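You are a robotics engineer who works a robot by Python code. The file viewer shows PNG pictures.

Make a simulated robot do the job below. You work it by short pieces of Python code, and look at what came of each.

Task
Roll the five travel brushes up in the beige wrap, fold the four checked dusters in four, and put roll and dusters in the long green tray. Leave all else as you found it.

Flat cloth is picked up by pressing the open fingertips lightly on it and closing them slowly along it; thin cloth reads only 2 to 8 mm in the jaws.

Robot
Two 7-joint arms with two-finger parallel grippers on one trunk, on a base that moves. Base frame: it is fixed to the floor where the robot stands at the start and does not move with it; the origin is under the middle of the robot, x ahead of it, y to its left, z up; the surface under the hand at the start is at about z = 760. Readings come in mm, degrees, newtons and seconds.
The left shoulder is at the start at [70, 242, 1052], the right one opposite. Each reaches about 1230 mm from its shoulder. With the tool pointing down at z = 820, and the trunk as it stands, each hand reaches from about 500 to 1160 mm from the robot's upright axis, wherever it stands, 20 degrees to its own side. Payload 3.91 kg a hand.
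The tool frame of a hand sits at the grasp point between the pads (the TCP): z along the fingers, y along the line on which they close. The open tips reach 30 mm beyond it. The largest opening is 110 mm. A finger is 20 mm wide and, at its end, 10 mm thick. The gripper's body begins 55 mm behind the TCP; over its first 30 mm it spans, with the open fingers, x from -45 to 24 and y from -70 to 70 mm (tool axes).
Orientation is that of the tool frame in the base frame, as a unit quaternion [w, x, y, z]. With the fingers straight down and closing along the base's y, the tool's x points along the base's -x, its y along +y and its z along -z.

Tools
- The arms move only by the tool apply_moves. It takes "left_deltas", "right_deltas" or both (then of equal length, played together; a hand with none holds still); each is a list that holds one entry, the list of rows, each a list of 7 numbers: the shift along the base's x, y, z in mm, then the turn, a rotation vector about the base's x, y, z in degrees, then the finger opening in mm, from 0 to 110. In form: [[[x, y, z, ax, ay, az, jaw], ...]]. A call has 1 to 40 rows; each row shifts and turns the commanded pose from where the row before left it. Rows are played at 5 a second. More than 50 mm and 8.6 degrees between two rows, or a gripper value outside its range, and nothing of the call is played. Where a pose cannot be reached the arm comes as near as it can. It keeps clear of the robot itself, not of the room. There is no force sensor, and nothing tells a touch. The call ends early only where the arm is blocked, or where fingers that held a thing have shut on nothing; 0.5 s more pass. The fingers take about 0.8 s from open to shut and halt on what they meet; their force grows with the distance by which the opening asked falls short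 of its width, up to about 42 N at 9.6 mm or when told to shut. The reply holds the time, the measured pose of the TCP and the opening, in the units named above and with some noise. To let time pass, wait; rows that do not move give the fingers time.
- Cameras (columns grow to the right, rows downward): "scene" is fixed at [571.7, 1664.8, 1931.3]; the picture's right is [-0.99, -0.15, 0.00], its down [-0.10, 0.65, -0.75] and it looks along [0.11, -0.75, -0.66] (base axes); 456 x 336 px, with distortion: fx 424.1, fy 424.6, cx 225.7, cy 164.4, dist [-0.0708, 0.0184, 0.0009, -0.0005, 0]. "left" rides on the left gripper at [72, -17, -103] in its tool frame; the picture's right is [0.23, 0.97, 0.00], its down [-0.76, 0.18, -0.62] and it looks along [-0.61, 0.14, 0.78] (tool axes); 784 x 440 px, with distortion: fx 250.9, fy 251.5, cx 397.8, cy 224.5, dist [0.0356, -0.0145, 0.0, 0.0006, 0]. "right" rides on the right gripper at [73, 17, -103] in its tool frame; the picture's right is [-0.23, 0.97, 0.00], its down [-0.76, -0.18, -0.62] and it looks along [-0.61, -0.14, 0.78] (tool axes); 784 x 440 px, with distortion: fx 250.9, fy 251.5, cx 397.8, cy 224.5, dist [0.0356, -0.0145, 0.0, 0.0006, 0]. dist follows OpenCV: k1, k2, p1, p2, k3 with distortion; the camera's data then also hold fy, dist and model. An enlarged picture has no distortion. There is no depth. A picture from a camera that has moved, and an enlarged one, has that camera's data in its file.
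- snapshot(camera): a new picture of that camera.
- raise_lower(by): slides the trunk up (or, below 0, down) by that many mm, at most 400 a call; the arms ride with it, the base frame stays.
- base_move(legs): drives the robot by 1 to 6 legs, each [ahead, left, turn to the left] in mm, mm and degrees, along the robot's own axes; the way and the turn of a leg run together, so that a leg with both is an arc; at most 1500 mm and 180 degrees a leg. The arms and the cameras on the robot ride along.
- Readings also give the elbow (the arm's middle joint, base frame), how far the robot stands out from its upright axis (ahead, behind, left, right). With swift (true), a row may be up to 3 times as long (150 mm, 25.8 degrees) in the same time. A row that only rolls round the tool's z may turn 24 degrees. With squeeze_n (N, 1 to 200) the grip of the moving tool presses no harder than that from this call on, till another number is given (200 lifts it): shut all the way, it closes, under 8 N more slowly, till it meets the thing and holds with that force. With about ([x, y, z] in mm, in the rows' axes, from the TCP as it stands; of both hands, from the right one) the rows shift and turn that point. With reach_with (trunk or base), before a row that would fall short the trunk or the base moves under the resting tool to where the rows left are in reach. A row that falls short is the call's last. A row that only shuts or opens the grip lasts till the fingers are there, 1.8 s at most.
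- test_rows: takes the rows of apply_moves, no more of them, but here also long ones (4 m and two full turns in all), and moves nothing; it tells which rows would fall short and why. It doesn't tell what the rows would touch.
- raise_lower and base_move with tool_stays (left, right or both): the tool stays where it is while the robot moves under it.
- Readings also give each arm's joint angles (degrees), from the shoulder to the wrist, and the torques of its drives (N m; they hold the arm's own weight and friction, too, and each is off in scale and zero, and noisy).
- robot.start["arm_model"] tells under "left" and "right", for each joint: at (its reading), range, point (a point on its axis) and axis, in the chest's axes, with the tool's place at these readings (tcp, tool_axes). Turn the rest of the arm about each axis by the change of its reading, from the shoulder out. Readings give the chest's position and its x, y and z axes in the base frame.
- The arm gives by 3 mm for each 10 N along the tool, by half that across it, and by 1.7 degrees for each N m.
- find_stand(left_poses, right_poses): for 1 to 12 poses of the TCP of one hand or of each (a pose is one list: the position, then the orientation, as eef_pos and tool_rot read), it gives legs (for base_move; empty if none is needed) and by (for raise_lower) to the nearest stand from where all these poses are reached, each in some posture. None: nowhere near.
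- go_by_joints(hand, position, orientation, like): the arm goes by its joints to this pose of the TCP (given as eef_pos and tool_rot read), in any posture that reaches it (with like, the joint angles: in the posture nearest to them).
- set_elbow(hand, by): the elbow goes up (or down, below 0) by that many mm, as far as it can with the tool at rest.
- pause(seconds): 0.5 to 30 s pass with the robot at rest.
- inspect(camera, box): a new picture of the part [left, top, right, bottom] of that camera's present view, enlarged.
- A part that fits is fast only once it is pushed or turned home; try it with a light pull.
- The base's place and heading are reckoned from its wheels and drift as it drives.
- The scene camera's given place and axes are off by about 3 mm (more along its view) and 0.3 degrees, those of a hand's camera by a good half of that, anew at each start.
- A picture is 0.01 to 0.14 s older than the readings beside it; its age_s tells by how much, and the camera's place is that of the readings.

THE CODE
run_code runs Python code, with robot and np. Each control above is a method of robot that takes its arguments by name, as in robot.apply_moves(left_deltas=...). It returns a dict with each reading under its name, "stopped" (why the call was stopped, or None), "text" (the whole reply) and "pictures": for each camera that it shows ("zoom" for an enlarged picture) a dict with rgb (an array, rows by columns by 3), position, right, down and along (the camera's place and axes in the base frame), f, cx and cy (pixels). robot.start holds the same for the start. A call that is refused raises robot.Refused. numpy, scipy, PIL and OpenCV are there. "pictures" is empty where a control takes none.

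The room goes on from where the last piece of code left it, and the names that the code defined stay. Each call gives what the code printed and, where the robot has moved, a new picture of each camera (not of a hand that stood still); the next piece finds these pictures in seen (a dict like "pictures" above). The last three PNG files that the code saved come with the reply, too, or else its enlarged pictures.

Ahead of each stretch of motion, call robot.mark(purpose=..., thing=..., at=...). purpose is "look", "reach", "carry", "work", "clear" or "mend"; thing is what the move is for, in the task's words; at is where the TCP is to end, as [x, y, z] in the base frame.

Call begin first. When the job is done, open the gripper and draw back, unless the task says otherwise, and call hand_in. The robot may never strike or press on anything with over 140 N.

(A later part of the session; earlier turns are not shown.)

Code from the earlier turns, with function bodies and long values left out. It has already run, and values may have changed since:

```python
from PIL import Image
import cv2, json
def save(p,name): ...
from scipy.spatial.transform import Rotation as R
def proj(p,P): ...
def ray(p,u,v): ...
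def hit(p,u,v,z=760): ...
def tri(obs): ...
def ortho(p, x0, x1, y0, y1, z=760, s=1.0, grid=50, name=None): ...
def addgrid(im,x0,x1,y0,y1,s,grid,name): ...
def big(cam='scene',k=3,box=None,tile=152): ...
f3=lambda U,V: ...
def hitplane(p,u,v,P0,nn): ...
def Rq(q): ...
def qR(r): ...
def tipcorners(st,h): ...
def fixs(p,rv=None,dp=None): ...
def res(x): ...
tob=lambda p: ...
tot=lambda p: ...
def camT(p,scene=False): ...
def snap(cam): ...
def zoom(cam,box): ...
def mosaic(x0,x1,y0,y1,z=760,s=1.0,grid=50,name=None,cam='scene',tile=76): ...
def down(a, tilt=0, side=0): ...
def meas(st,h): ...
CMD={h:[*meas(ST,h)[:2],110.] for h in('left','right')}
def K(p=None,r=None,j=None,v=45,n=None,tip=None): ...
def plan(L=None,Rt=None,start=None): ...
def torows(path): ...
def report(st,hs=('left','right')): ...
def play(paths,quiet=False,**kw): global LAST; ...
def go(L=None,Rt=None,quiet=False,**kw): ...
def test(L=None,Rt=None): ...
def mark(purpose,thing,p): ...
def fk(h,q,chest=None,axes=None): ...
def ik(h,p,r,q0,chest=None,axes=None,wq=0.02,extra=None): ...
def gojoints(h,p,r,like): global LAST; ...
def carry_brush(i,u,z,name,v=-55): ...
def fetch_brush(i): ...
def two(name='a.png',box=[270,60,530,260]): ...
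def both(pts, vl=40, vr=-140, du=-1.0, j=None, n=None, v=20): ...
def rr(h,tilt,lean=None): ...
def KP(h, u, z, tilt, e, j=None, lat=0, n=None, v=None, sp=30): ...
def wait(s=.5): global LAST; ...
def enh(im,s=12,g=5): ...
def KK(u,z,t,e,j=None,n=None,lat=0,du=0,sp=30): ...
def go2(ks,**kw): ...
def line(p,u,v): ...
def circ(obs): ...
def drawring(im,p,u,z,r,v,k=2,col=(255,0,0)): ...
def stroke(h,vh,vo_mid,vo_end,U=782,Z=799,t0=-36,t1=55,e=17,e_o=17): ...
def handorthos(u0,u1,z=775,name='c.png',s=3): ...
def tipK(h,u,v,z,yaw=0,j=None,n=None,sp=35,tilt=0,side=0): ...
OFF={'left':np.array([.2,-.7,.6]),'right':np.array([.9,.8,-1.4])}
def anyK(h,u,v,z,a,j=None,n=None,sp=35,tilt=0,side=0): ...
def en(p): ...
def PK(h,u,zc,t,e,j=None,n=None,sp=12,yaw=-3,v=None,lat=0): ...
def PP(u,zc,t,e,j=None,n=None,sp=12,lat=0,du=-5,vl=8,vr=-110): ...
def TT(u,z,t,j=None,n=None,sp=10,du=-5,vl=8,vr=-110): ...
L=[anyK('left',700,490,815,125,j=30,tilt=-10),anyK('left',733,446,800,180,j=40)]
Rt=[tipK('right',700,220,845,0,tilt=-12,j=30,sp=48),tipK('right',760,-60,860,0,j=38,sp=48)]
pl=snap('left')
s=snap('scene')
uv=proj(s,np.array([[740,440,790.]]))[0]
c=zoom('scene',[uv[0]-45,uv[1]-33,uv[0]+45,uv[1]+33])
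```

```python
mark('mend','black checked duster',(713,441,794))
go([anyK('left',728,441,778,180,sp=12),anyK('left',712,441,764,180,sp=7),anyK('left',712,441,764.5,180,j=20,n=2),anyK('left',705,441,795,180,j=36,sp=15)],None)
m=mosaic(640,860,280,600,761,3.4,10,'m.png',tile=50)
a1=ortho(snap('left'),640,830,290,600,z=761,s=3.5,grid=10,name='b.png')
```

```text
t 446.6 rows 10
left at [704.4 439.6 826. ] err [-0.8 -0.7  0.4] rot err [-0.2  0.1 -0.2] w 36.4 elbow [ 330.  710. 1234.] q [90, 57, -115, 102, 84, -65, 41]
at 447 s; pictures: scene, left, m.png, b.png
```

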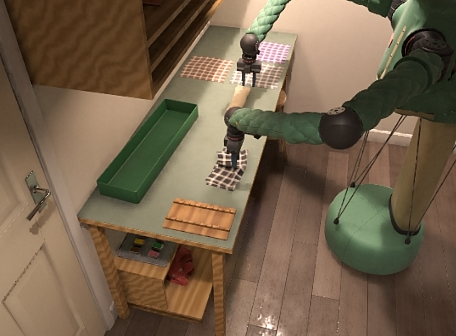

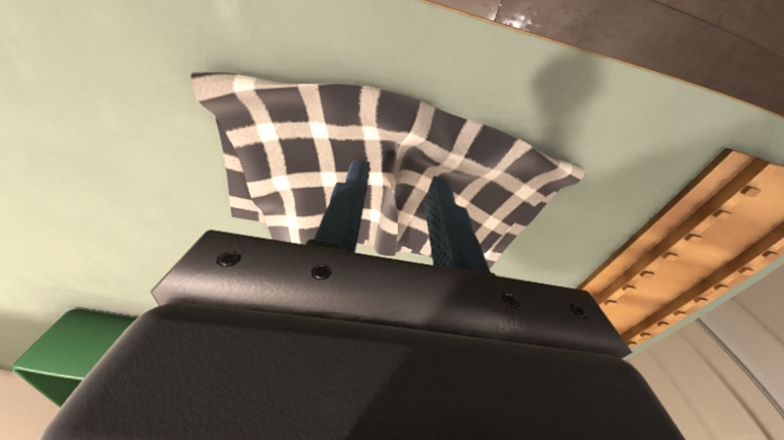

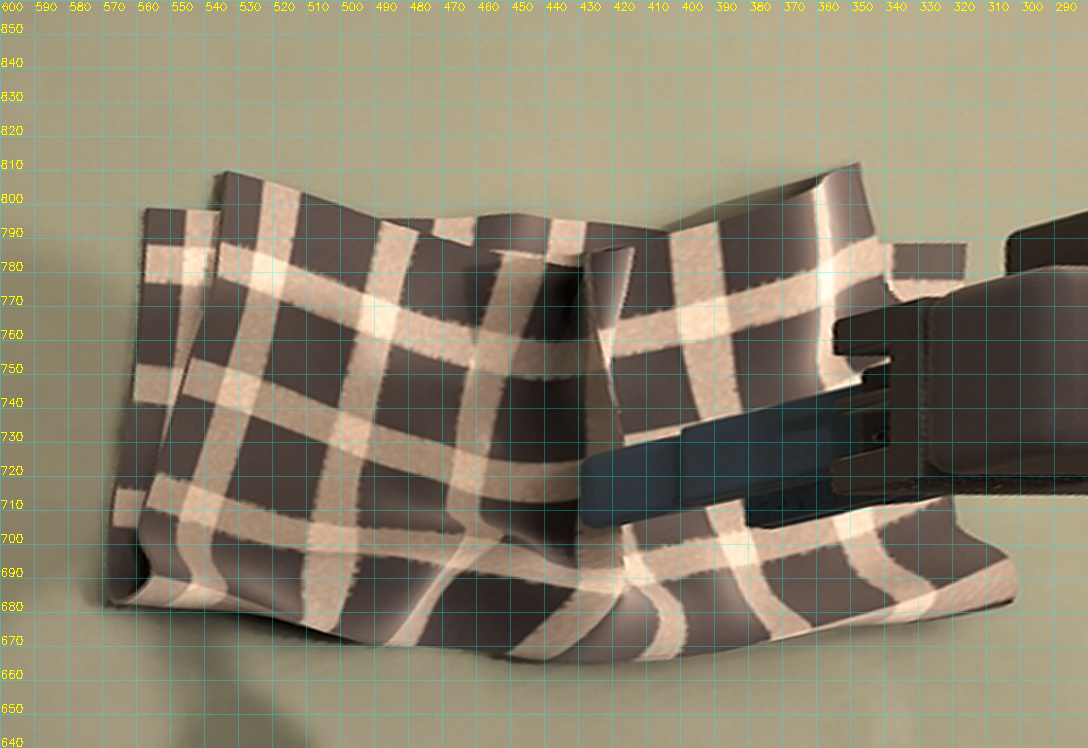

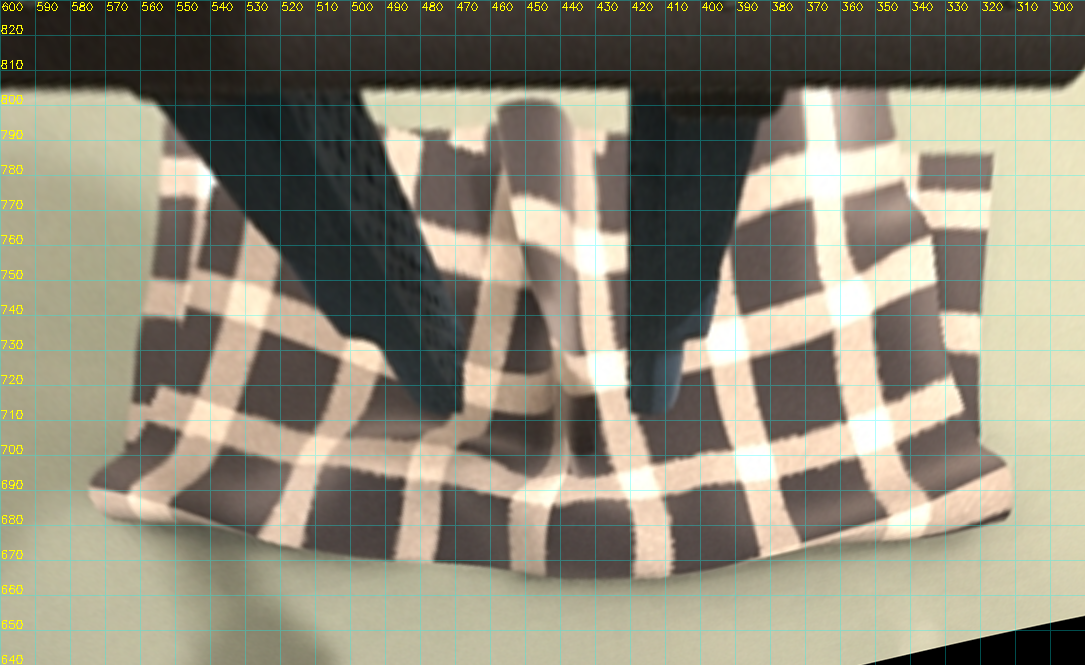

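```python
def pair(far,near,v,z,j=None,sp=25,n=None,side=0,uf=783.5,un=678,tf=14,tn=-14,dv=0):
    d={far:anyK(far,uf,v,z,0,j=j,sp=sp,n=n,tilt=tf,side=side),near:anyK(near,un,v+dv,z,180,j=j,sp=sp,n=n,tilt=tn,side=side)}
    return d['left'],d['right']
for far,near in (('right','left'),('left','right')):
    for sgn in (-1,1):
        pre={'left':[anyK('left',740,460,830,90 if far=='left' else 180)],'right':[anyK('right',720,250,850,-45 if far=='right' else -135)]}
        ks=[pair(far,near,438,800),pair(far,near,438,762),pair(far,near,438-sgn*30,893),pair(far,near,438+sgn*50,850,side=sgn*10),pair(far,near,438+sgn*125,770,side=sgn*25)]
        print(far,sgn); test(pre['left']+[k[0] for k in ks],pre['right']+[k[1] for k in ks])
```

```text
right -1
33 right hand would fall short: row 19, 23 (row 19: joint 2 at its end (1 is at the shoulder); short by 20.0 mm and 0.0 degrees; another posture of the arm reaches the last pose; with reach_with the robot looks for a place from which the rows are in reach)
right 1
33 right hand would fall short: row 19, 27, 28, 29, 30, 31, 32, 33 (row 19: joint 2 at its end (1 is at the shoulder); short by 20.0 mm and 0.0 degrees; no clear posture reaches the last pose from here; it does with the base 212.0 mm ahead and 212.0 to the left and the trunk moved by 150.0; with reach_with the robot looks for a place from which the rows are in reach)
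left -1
40 every row is in reach
left 1
40 left hand would fall short: row 39, 40 (row 39: joint 7 at its end (1 is at the shoulder); short by 18.0 mm and 2.0 degrees; another posture of the arm reaches the last pose; with reach_with the robot looks for a place from which the rows are in reach)
right hand would fall short: row 36, 37, 38, 39, 40 (row 36: the arm would meet the robot's body; short by 16.0 mm and 2.0 degrees; no clear posture reaches the last pose from here; it does with the base 141.0 mm ahead and 141.0 to the left; with reach_with the robot looks for a place from which the rows are in reach)
at 447 s; pictures: scene
```

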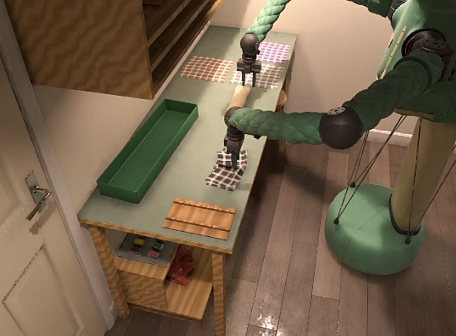

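```python
mark('mend','black checked duster',(745,441,791))
go([anyK('left',750,438,790,180,j=56,sp=25),anyK('left',756,438,761.2,180,j=56,sp=12),anyK('left',756,438,761.2,180,n=1),anyK('left',746,438,761.2,180,n=2),anyK('left',748,440,790,180,j=50,sp=15)],None,quiet=True)
mark('reach','black checked duster',(791,438,791))
l,r=pair('left','right',438,792,j=40,sp=30)
L=[anyK('left',775,470,815,90,tilt=6,sp=40),l]; Rt=[anyK('right',690,260,840,-140,tilt=-8,sp=48),r]
test(L,Rt); go(L,Rt)
a1=ortho(snap('left'),730,830,370,510,z=761,s=5,grid=10); b1=ortho(snap('right'),630,730,370,510,z=763,s=5,grid=10)
Image.fromarray(np.vstack([a1,b1])).save('b.png')
m=mosaic(640,860,280,600,761,3.4,10,'m.png',tile=50)
```

```text
25 every row is in reach
t 454.6 rows 25
left at [790.1 436.4 821.9] err [-0.8 -0.9  0.2] rot err [-0.1  0.  -0. ] w 41.1 elbow [ 414.  645. 1207.] q [85, 45, -108, 82, 96, -80, -150]
right at [671.1 438.  820.8] err [-0.6 -0.8  1.1] rot err [0.1 0.2 0.1] w 38.1 elbow [ 593.  -38. 1187.] q [84, -12, -110, 73, 75, -71, 97]
at 455 s; pictures: scene, right, left, b.png, m.png
```

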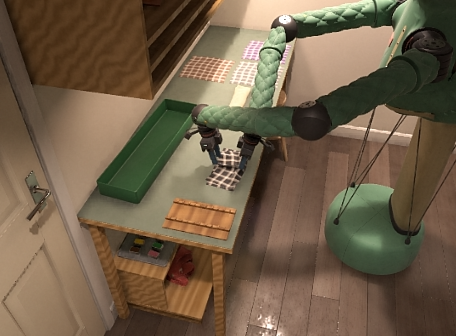

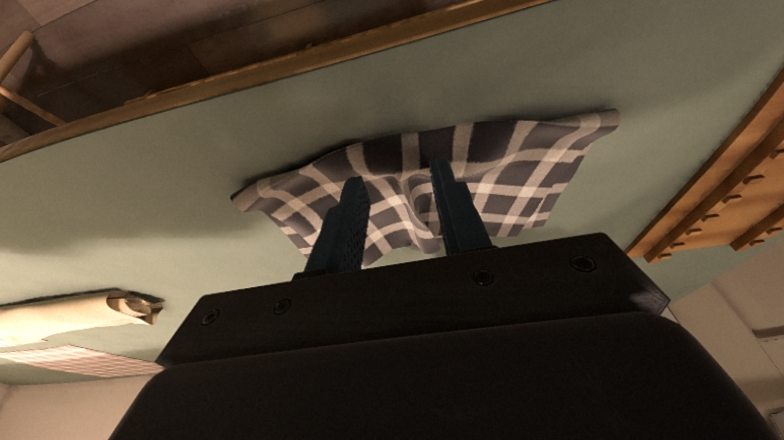

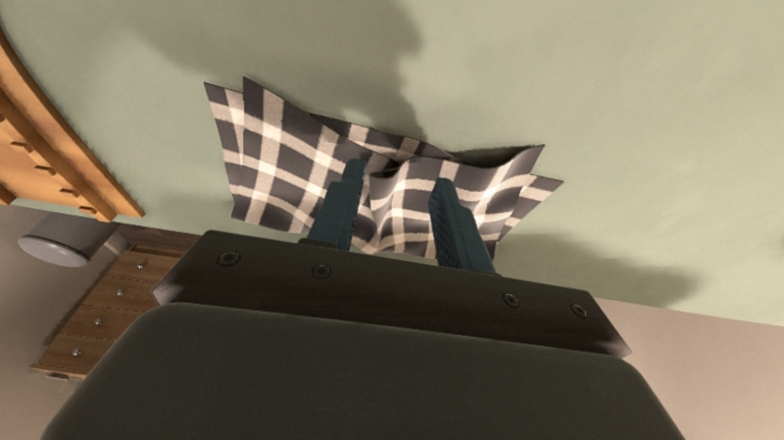

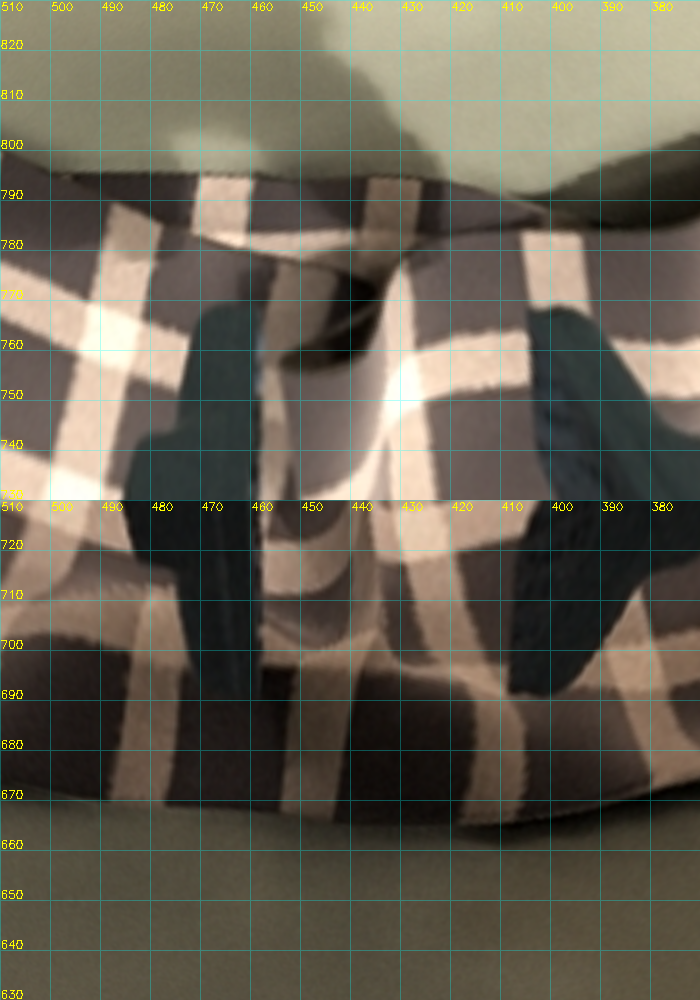

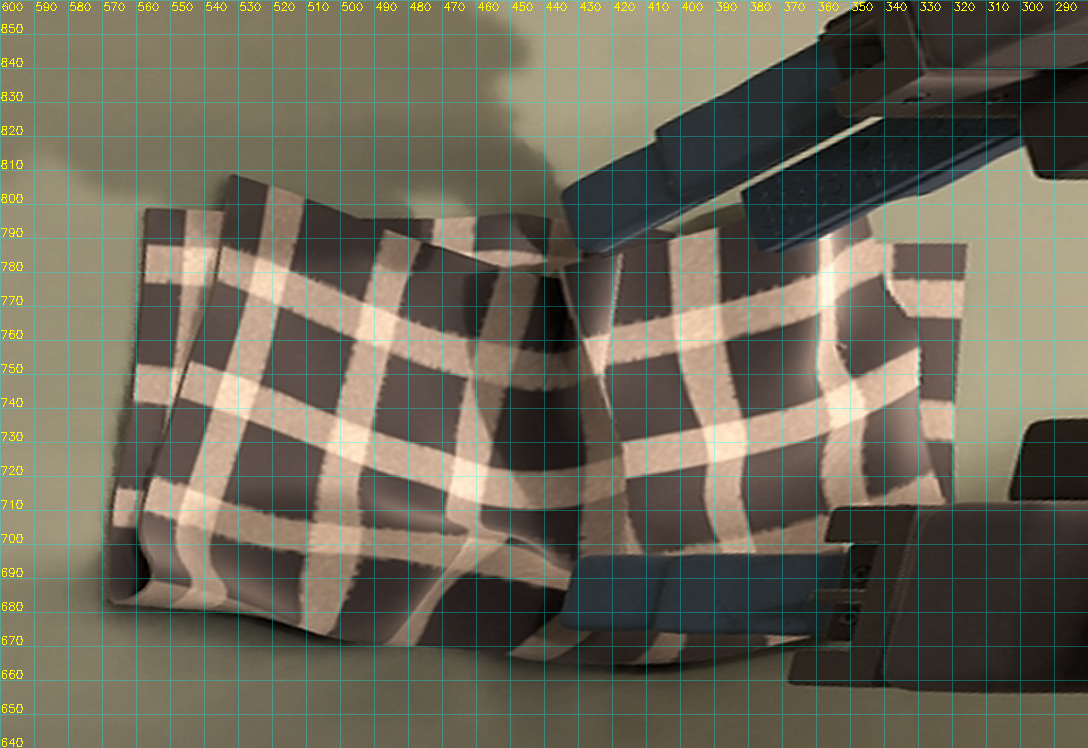

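```python
def pair2(v,z,j=None,sp=25,n=None,side=0,uf=783,un=678,tf=14,tn=-14,dv=2,dz=.8,af=-3,an=180):
    return anyK('left',uf,v,z,af,j=j,sp=sp,n=n,tilt=tf,side=side),anyK('right',un,v+dv,z+dz,an,j=j,sp=sp,n=n,tilt=tn,side=side)
go2([pair2(438,761,j=40,sp=12)])
go([K(j=1,n=10)],[K(j=1,n=10)])
two('a.png',box=[230,40,570,280])
mark('work','black checked duster',(790,465,922))
go2([pair2(438,800,sp=14)])
s=snap('scene'); uv=proj(s,np.array([[740,440,790.]]))[0]
c=zoom('scene',[uv[0]-45,uv[1]-33,uv[0]+45,uv[1]+33]); Image.fromarray(cv2.resize(c['rgb'],None,fx=2.2,fy=2.2,interpolation=cv2.INTER_CUBIC)).save('c.png')
two('b.png',box=[230,40,570,280])
```

```text
t 455.8 rows 3
left at [789.9 436.4 792.5] err [-0.5 -0.9  1.8] rot err [0.2 0.1 0.1] w 40.1 elbow [ 420.  637. 1193.] q [83, 44, -109, 80, 96, -78, -154]
right at [671.7 440.3 793.1] err [ 0.1 -0.5  3.6] rot err [-0.1  0.1  0.2] w 38.1 elbow [ 588.  -31. 1167.] q [82, -13, -112, 71, 73, -70, 96]
STOPPED stopped in row 7 (right hand): the held thing left the tool; the commanded pose is now the measured one time_s: 459.5
left_eef_pos: [827.5, 360.3, 792.7]
left_tool_rot: [-0.004, 0.99, -0.074, -0.123]
left_width: 12.9
left_joint angles: [83.6, 44.4, -109.0, 80.6, 95.9, -78.0, -153.4]
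left_joint torques: [51.27, 5.2, 20.58, 2.07, -0.31, 0.33, 0.38]
left_elbow: [477.0, 596.0, 1192.0]
right_eef_pos: [710.5, 375.6, 793.5]
right_tool_rot: [0.123, 0.045, 0.991, -0.006]
right_width: 11.6
right_joint angles: [82.8, -13.2, -112.1, 71.1, 74.1, -69.3, 96.7]
right_joint torques: [49.93, -7.98, 14.38, 2.81, 0.01, -0.36, 0.28]
right_elbow: [583.0, -85.0, 1171.0]
left joints allow a turn about the tool's z of: [10.0, -330.0]
right joints allow a turn about the tool's z of: [80.0, -260.0]
trunk travel left (down, up): [-695.0, 245.0]
robot x, y, heading: [-2.8, -1.3, -0.1]
stands out: [950.0, 270.0, 700.0, 320.0]
chest position: [13.5, 6.4, 1248.8]
chest axes: [[0.9999, 0.0, -0.0108], [-0.0001, 1.0, -0.0051], [0.0108, 0.0051, 0.9999]]
stopped in row 7 (right hand): the held thing left the tool; the commanded pose is now the measured one
left at [789.9 436.6 792.7] err [-0.5 -0.7  2. ] rot err [ 0.1  0.1 -0.2] w 12.9 elbow [ 419.  638. 1192.] q [84, 44, -109, 81, 96, -78, -153]
right at [672.  440.8 793.5] err [ 0.4 -0.   4. ] rot err [-0.  -0.2  0.2] w 11.6 elbow [ 588.  -30. 1171.] q [83, -13, -112, 71, 74, -69, 97]
Traceback (most recent call last):
  File "code134", line 5, in <module>
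    go([K(j=1,n=10)],[K(j=1,n=10)])
    ~~^^^^^^^^^^^^^^^^^^^^^^^^^^^^^
  File "code7", line 61, in go
    def go(L=None,Rt=None,quiet=False,**kw): return play(plan(L,Rt),quiet,**kw)
                                                    ~~~~^^^^^^^^^^^^^^^^^^^^^^^
  File "code7", line 57, in play
    raise RuntimeError('stopped')
RuntimeError: stopped
at 459 s; pictures: scene, right, left
```

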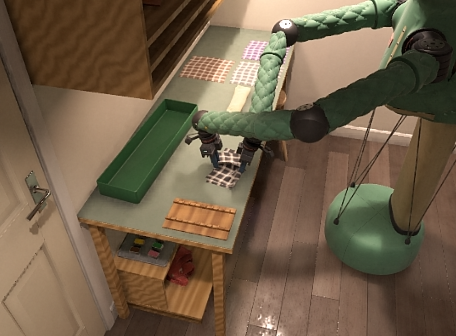

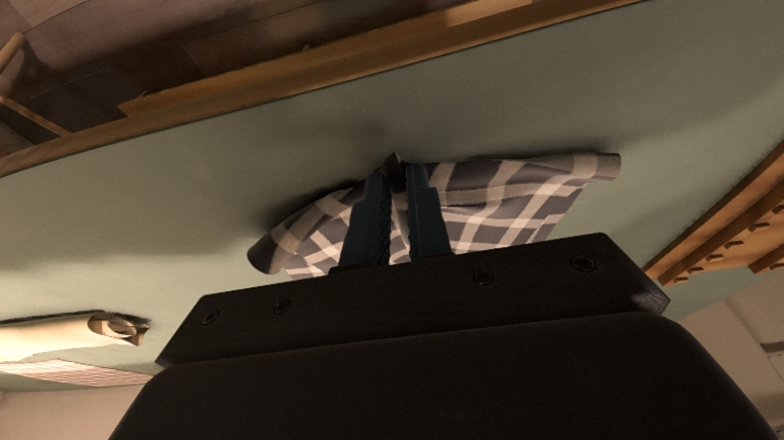

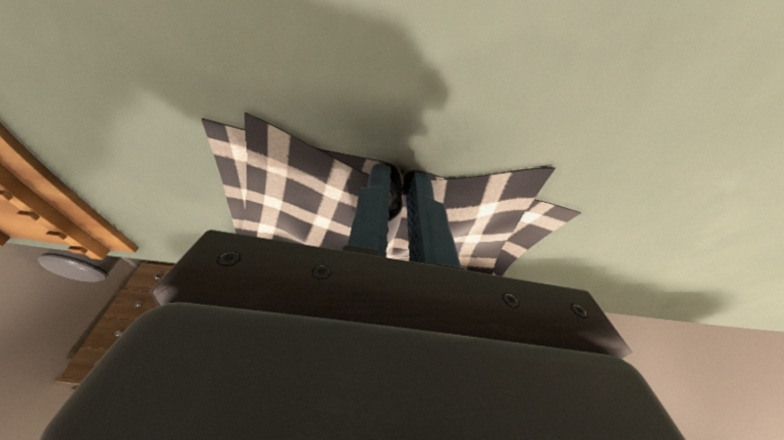

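```python
CMD['left'][2]=12.5; CMD['right'][2]=12.
go2([pair2(438,761.6,j=1,n=3)])
two('a.png',box=[230,40,570,280])
mark('work','black checked duster',(790,465,922))
go2([pair2(438,800,sp=14)])
s=snap('scene'); uv=proj(s,np.array([[740,440,790.]]))[0]
c=zoom('scene',[uv[0]-45,uv[1]-33,uv[0]+45,uv[1]+33]); Image.fromarray(cv2.resize(c['rgb'],None,fx=2.2,fy=2.2,interpolation=cv2.INTER_CUBIC)).save('c.png')
two('b.png',box=[230,40,570,280])
```

```text
t 461.1 rows 3
left at [789.9 437.3 792.6] err [-0.6 -0.   1.3] rot err [-0.1  0.2 -0. ] w 3.4 elbow [ 419.  638. 1191.] q [83, 44, -109, 80, 96, -78, -154]
right at [671.5 440.3 793.1] err [-0.1 -0.5  3. ] rot err [-0.2 -0.2  0.2] w 8.2 elbow [ 587.  -30. 1170.] q [83, -13, -112, 71, 74, -69, 97]
t 462.5 rows 3
left at [790.4 437.5 829.5] err [-0.   0.2 -0.2] rot err [-0.1  0.2 -0. ] w 3.1 elbow [ 412.  647. 1206.] q [86, 46, -108, 82, 96, -81, -153]
right at [671.1 440.7 828.2] err [-0.5 -0.1 -0.3] rot err [-0.3 -0.2  0.3] w 2.4 elbow [ 593.  -35. 1192.] q [85, -12, -110, 73, 75, -71, 97]
at 462 s; pictures: scene, right, left, a.png, c.png, b.png
```

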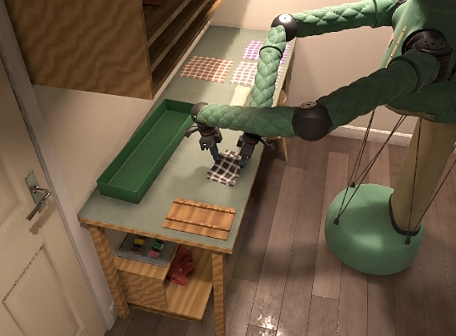

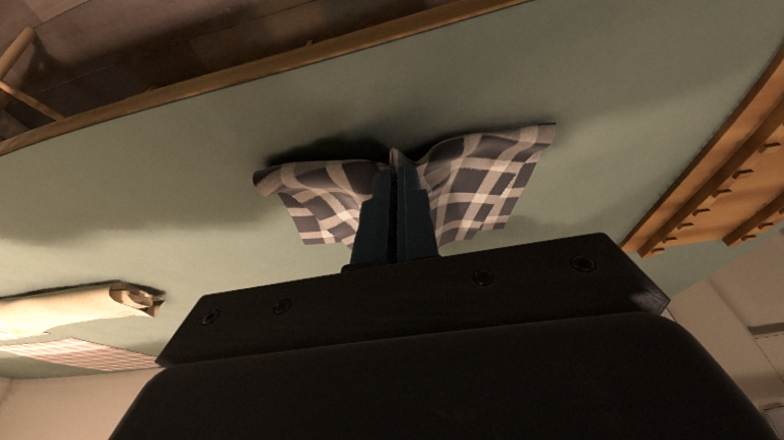

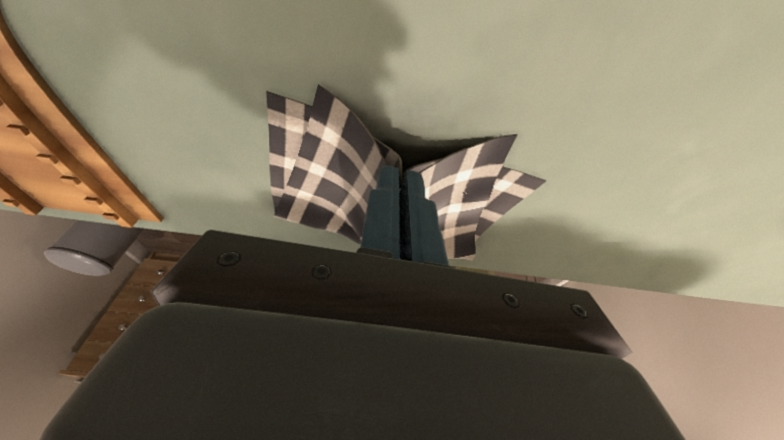

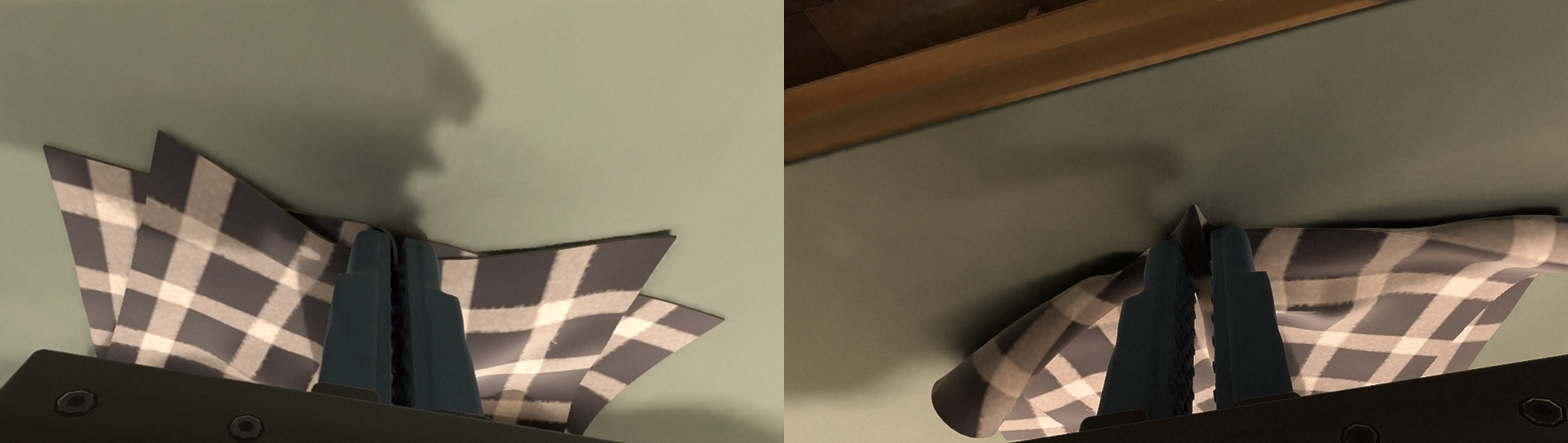

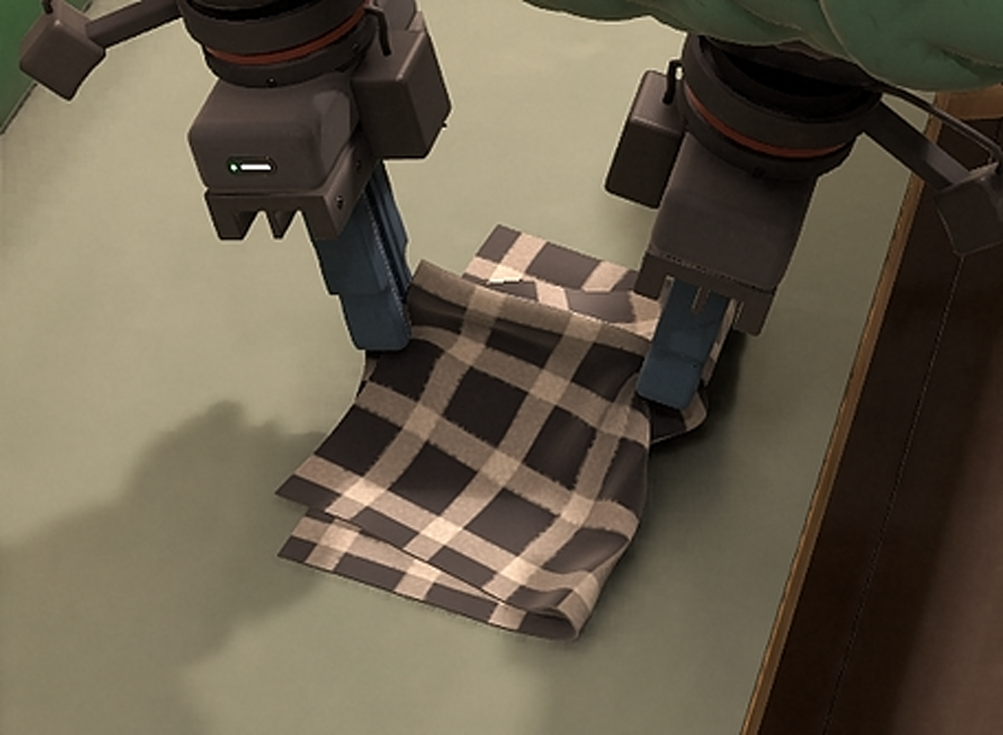

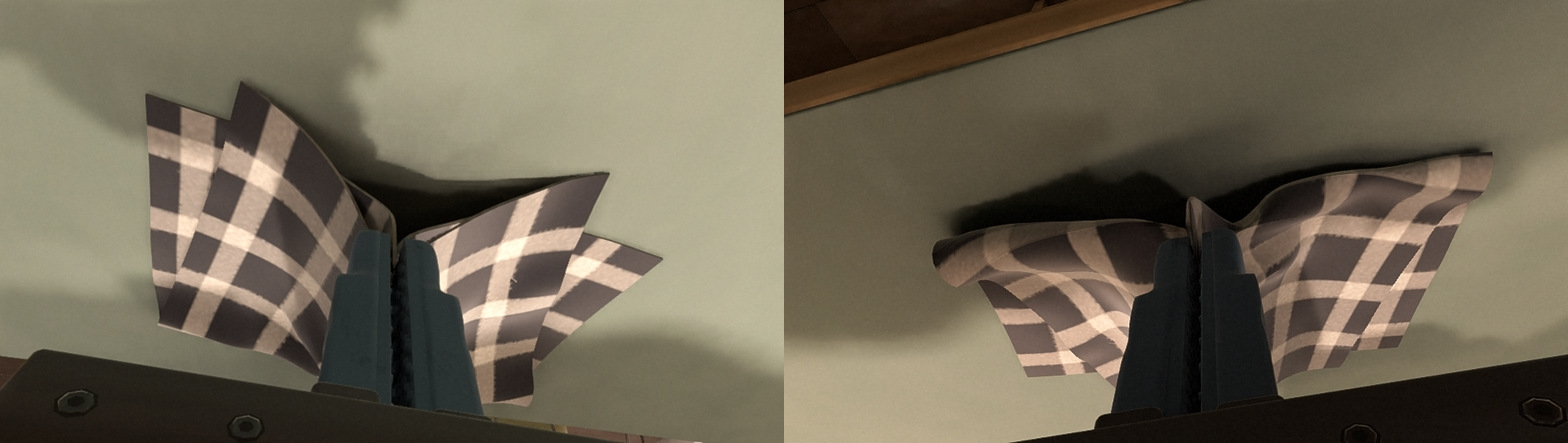

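```python
mark('work','black checked duster',(790,300,795))
ks=[pair2(448,850,sp=25),pair2(466,890,sp=20)]
go2(ks,quiet=True)
s=snap('scene'); uv=proj(s,np.array([[740,460,830.]]))[0]
c=zoom('scene',[uv[0]-45,uv[1]-33,uv[0]+45,uv[1]+33]); Image.fromarray(cv2.resize(c['rgb'],None,fx=2.2,fy=2.2,interpolation=cv2.INTER_CUBIC)).save('c.png')
ks=[pair2(432,874,side=-4,sp=16),pair2(395,848,side=-12,sp=20),pair2(355,812,side=-22,sp=20),pair2(327,782,side=-32,sp=16),pair2(317,773,side=-38,sp=8)]
test([k[0] for k in ks],[k[1] for k in ks]); go2(ks)
m=mosaic(640,860,240,500,765,4,10,'m.png',tile=50)
two('b.png',box=[180,20,600,280])
```

```text
13 every row is in reach
t 468.0 rows 13
left at [790.2 298.3 795.7] err [-0.2 -0.1 -0.8] rot err [-0.  -0.2  0.1] w 3.1 elbow [ 529.  492. 1211.] q [88, 25, -121, 82, 82, -97, -124]
right at [671.5 301.3 796.3] err [-0.1 -0.5  1. ] rot err [0.2 0.  0. ] w 2.4 elbow [ 609. -293. 1097.] q [74, 15, -105, 99, 45, -40, 114]
at 468 s; pictures: scene, right, left, c.png, m.png, b.png
```

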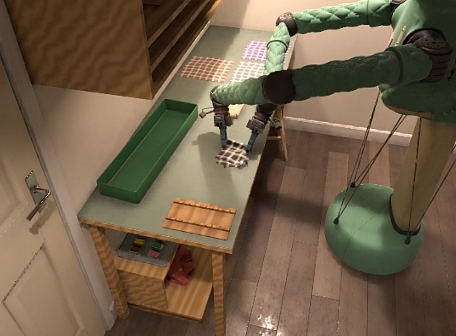

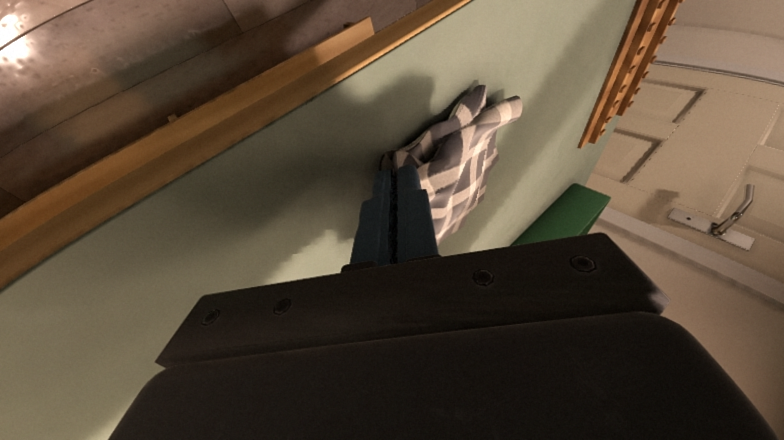

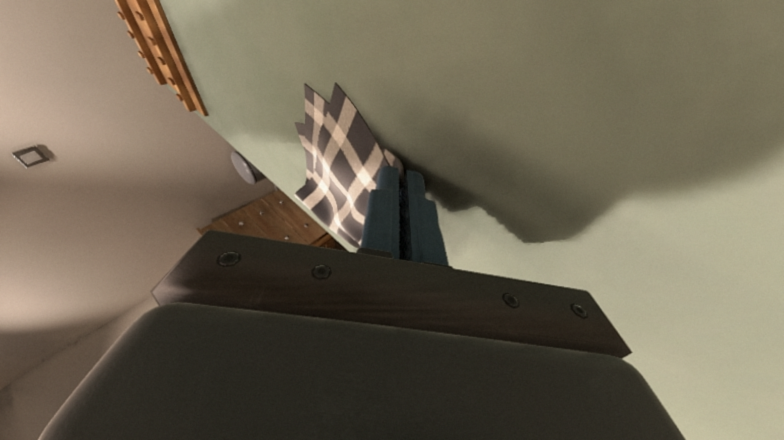

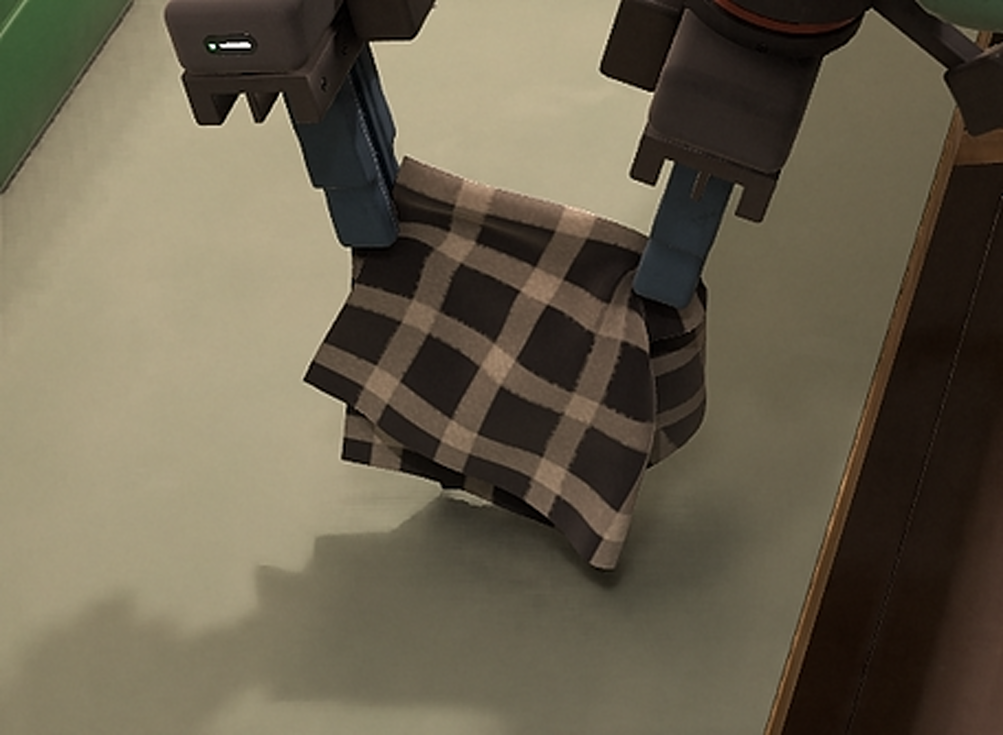

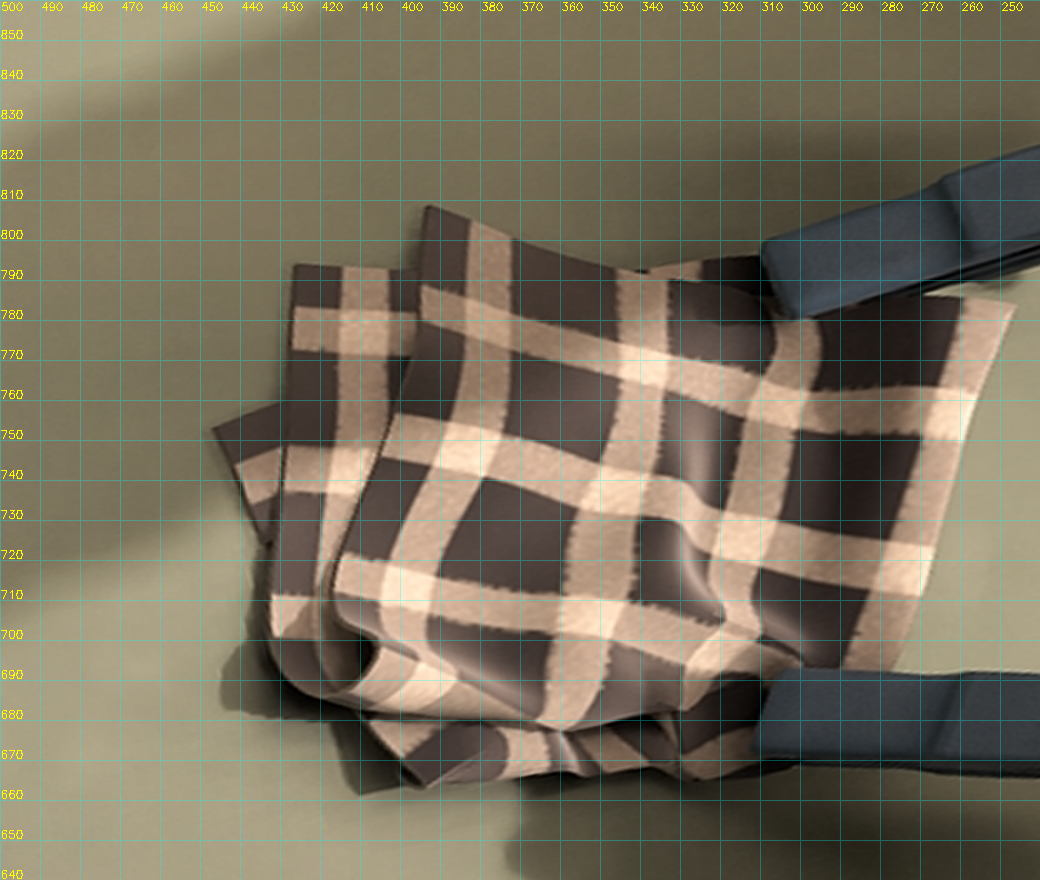

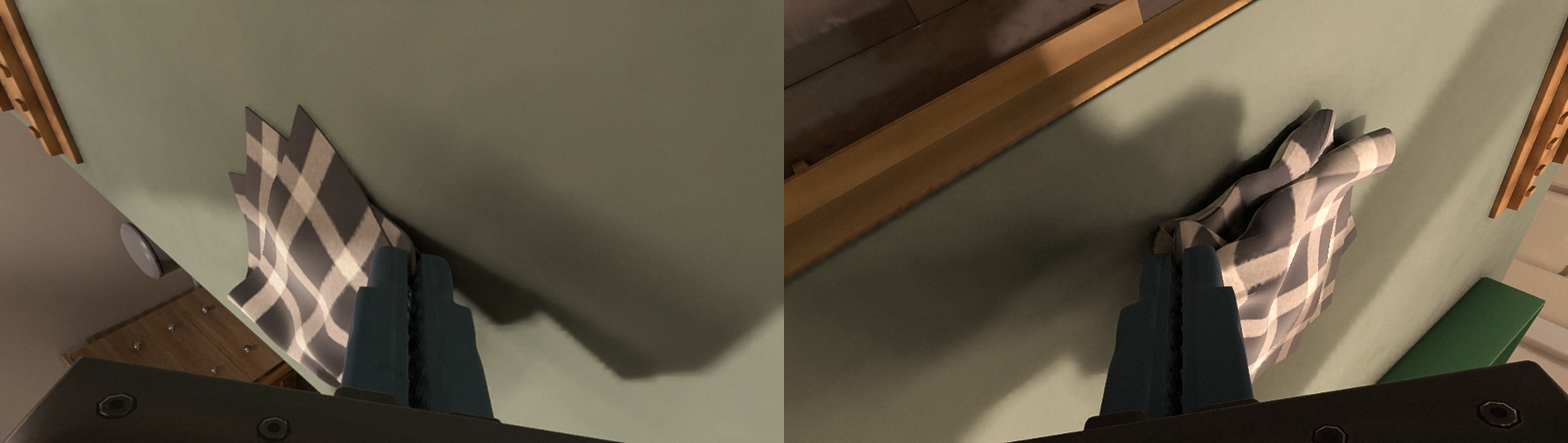

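```python
mark('clear','black checked duster',(790,240,850))
go2([pair2(314,776,side=-38,j=13,n=2),pair2(290,802,side=-34,j=18,sp=18)],quiet=True)
L=[anyK('left',800,230,845,25,j=30,tilt=6,side=-15,sp=35)]; Rt=[anyK('right',690,120,850,-150,j=30,tilt=-6,side=-15,sp=48)]
go(L,Rt)
m=mosaic(640,860,240,500,765,4,10,'m.png',tile=50)
s=snap('scene'); uv=proj(s,np.array([[740,360,770.]]))[0]
c=zoom('scene',[uv[0]-30,uv[1]-22,uv[0]+30,uv[1]+22]); Image.fromarray(cv2.resize(c['rgb'],None,fx=2.2,fy=2.2,interpolation=cv2.INTER_CUBIC)).save('c.png')
```

```text
t 471.8 rows 6
left at [803.2 222.1 874.1] err [-0.2  0.5 -0.3] rot err [ 0.3  0.2 -0. ] w 28.2 elbow [ 508.  532. 1234.] q [90, 30, -110, 90, 86, -86, -99]
right at [687.1 111.9 877.5] err [-0.6 -1.2  0.1] rot err [0.1 0.3 0. ] w 28.2 elbow [ 611. -385. 1291.] q [97, 25, -119, 110, 79, -49, 64]
at 472 s; pictures: scene, right, left, m.png, c.png
```

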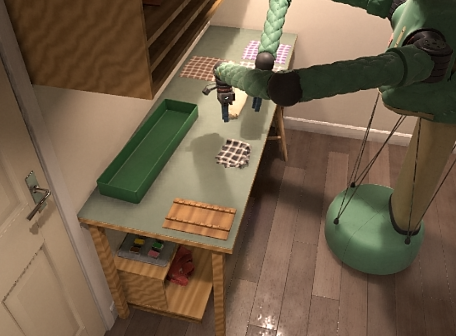

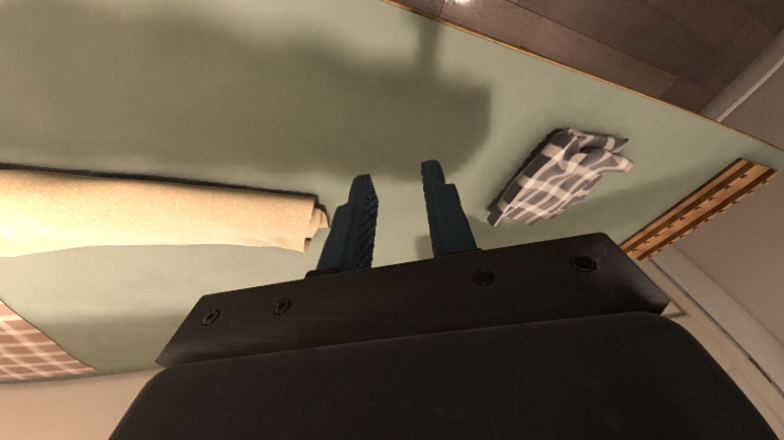

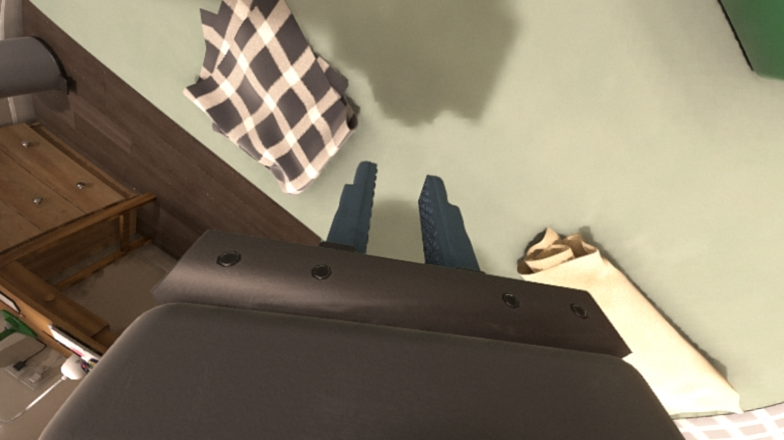

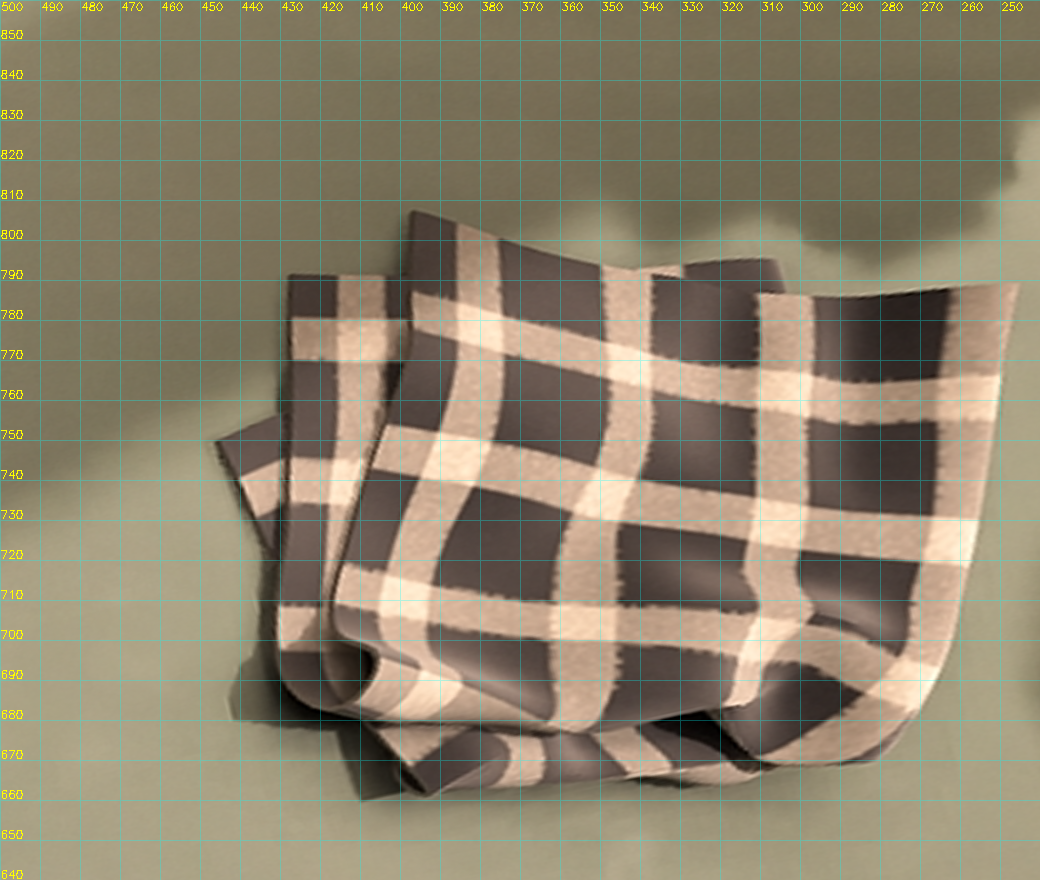

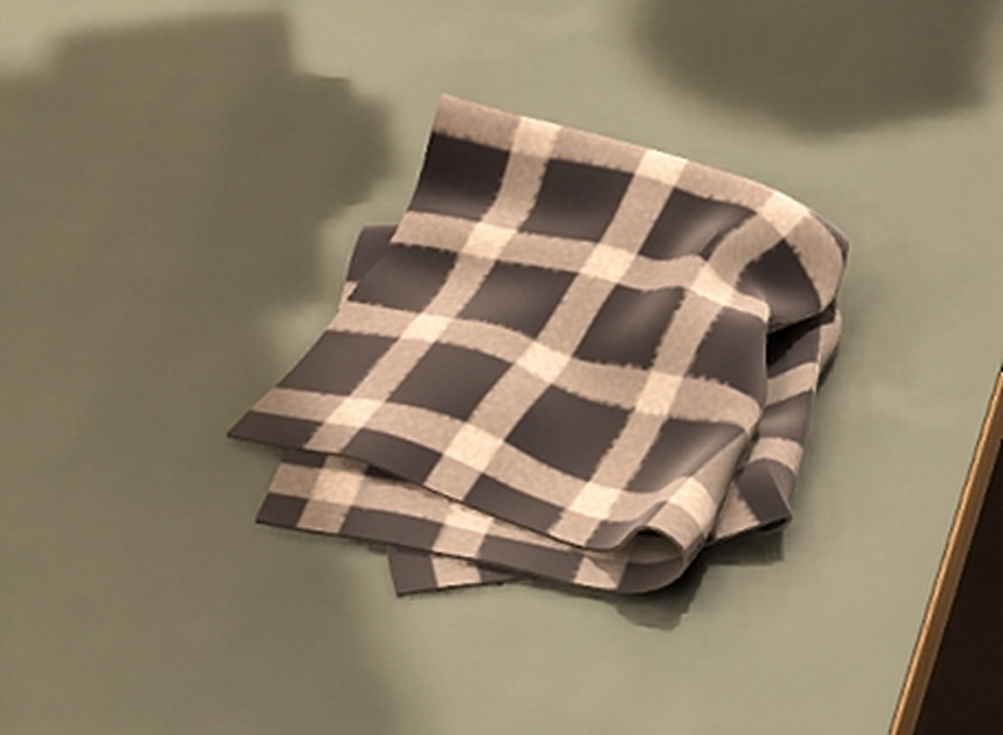

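```python
m=mosaic(600,1230,-820,-180,761,1.7,50,'m.png',tile=50)
```

```text
at 472 s; pictures: m.png
```

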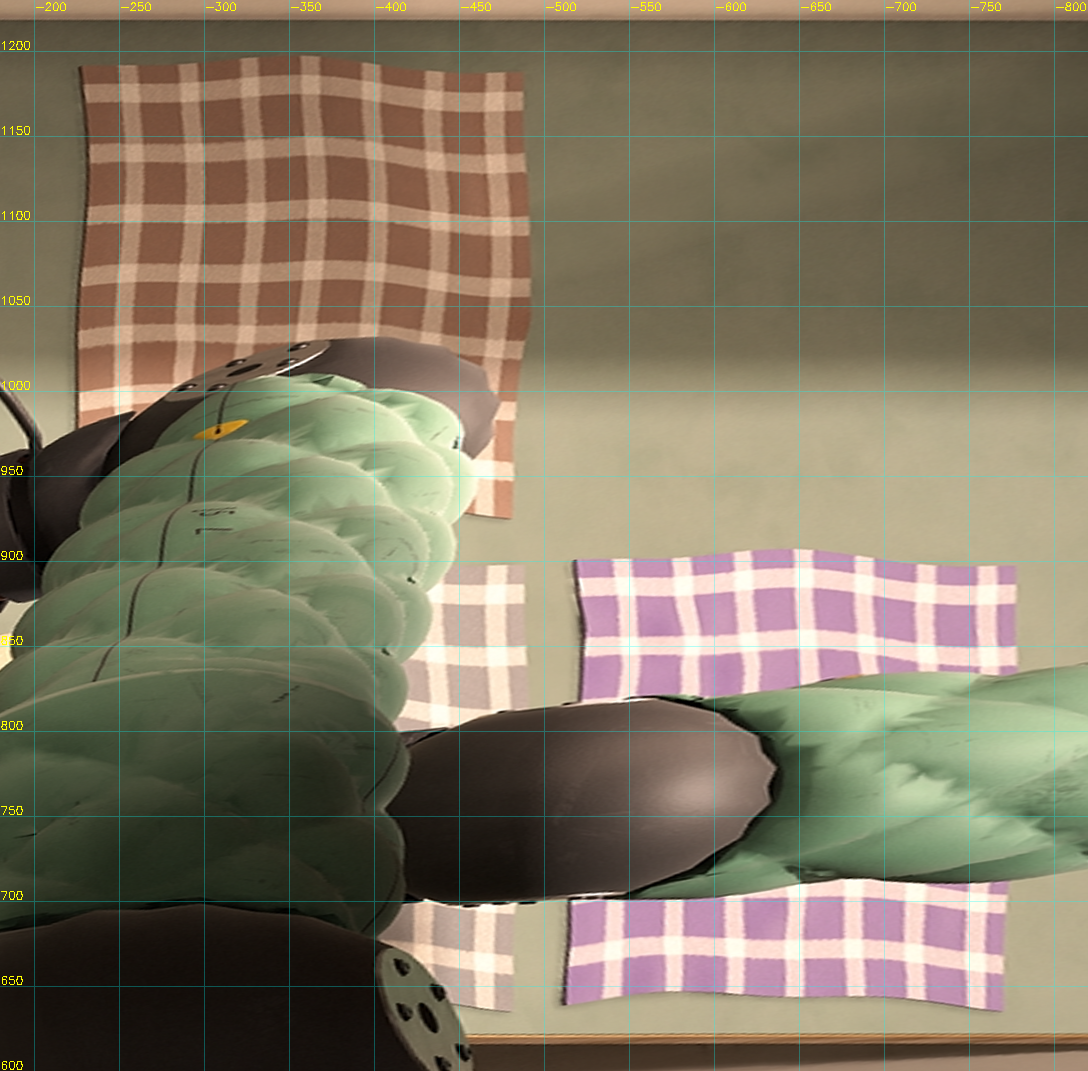

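```python
def RB(h,psi,lean,hd=0,var=-1):
    # lean about the pinched line, then turn outward by psi; var=-1: lean toward the robot, ends point away
    s=1 if h=='left' else -1
    return R.from_euler('z',hd+var*s*psi,degrees=True)*down(90*s,var*lean)
def BK(c,z,D,psi,lean,hd=0,var=-1,j=None,sp=25,n=None,dz=(0,0),leans=None):
    w=np.array([-np.sin(np.radians(hd)),np.cos(np.radians(hd))]); out=[]
    for i,(h,s) in enumerate((('left',1),('right',-1))):
        q=np.array(c)+s*w*D/2
        out.append(K(tip=np.array([q[0],q[1],z+dz[i]])+OFF[h],r=RB(h,psi,lean if leans is None else leans[i],hd,var),j=j,v=sp,n=n))
    return out
for var in (-1,1):
  for D,ln in ((40,42),(30,42),(40,35)):
    c=(780,70)
    ks=[BK(c,850,130,0,0,5.4,var,sp=150),BK(c,880,128,10,15,5.4,var),BK(c,895,112,45,34,5.4,var),BK(c,895,72,85,ln,5.4,var),BK(c,895,D,90,ln,5.4,var)]
    print(var,D,ln); test([k[0] for k in ks],[k[1] for k in ks])
```

```text
-1 40 42
24 every row is in reach
-1 30 42
24 every row is in reach
-1 40 35
24 every row is in reach
1 40 42
24 every row is in reach
1 30 42
24 every row is in reach
1 40 35
24 every row is in reach
at 472 s; pictures: scene
```

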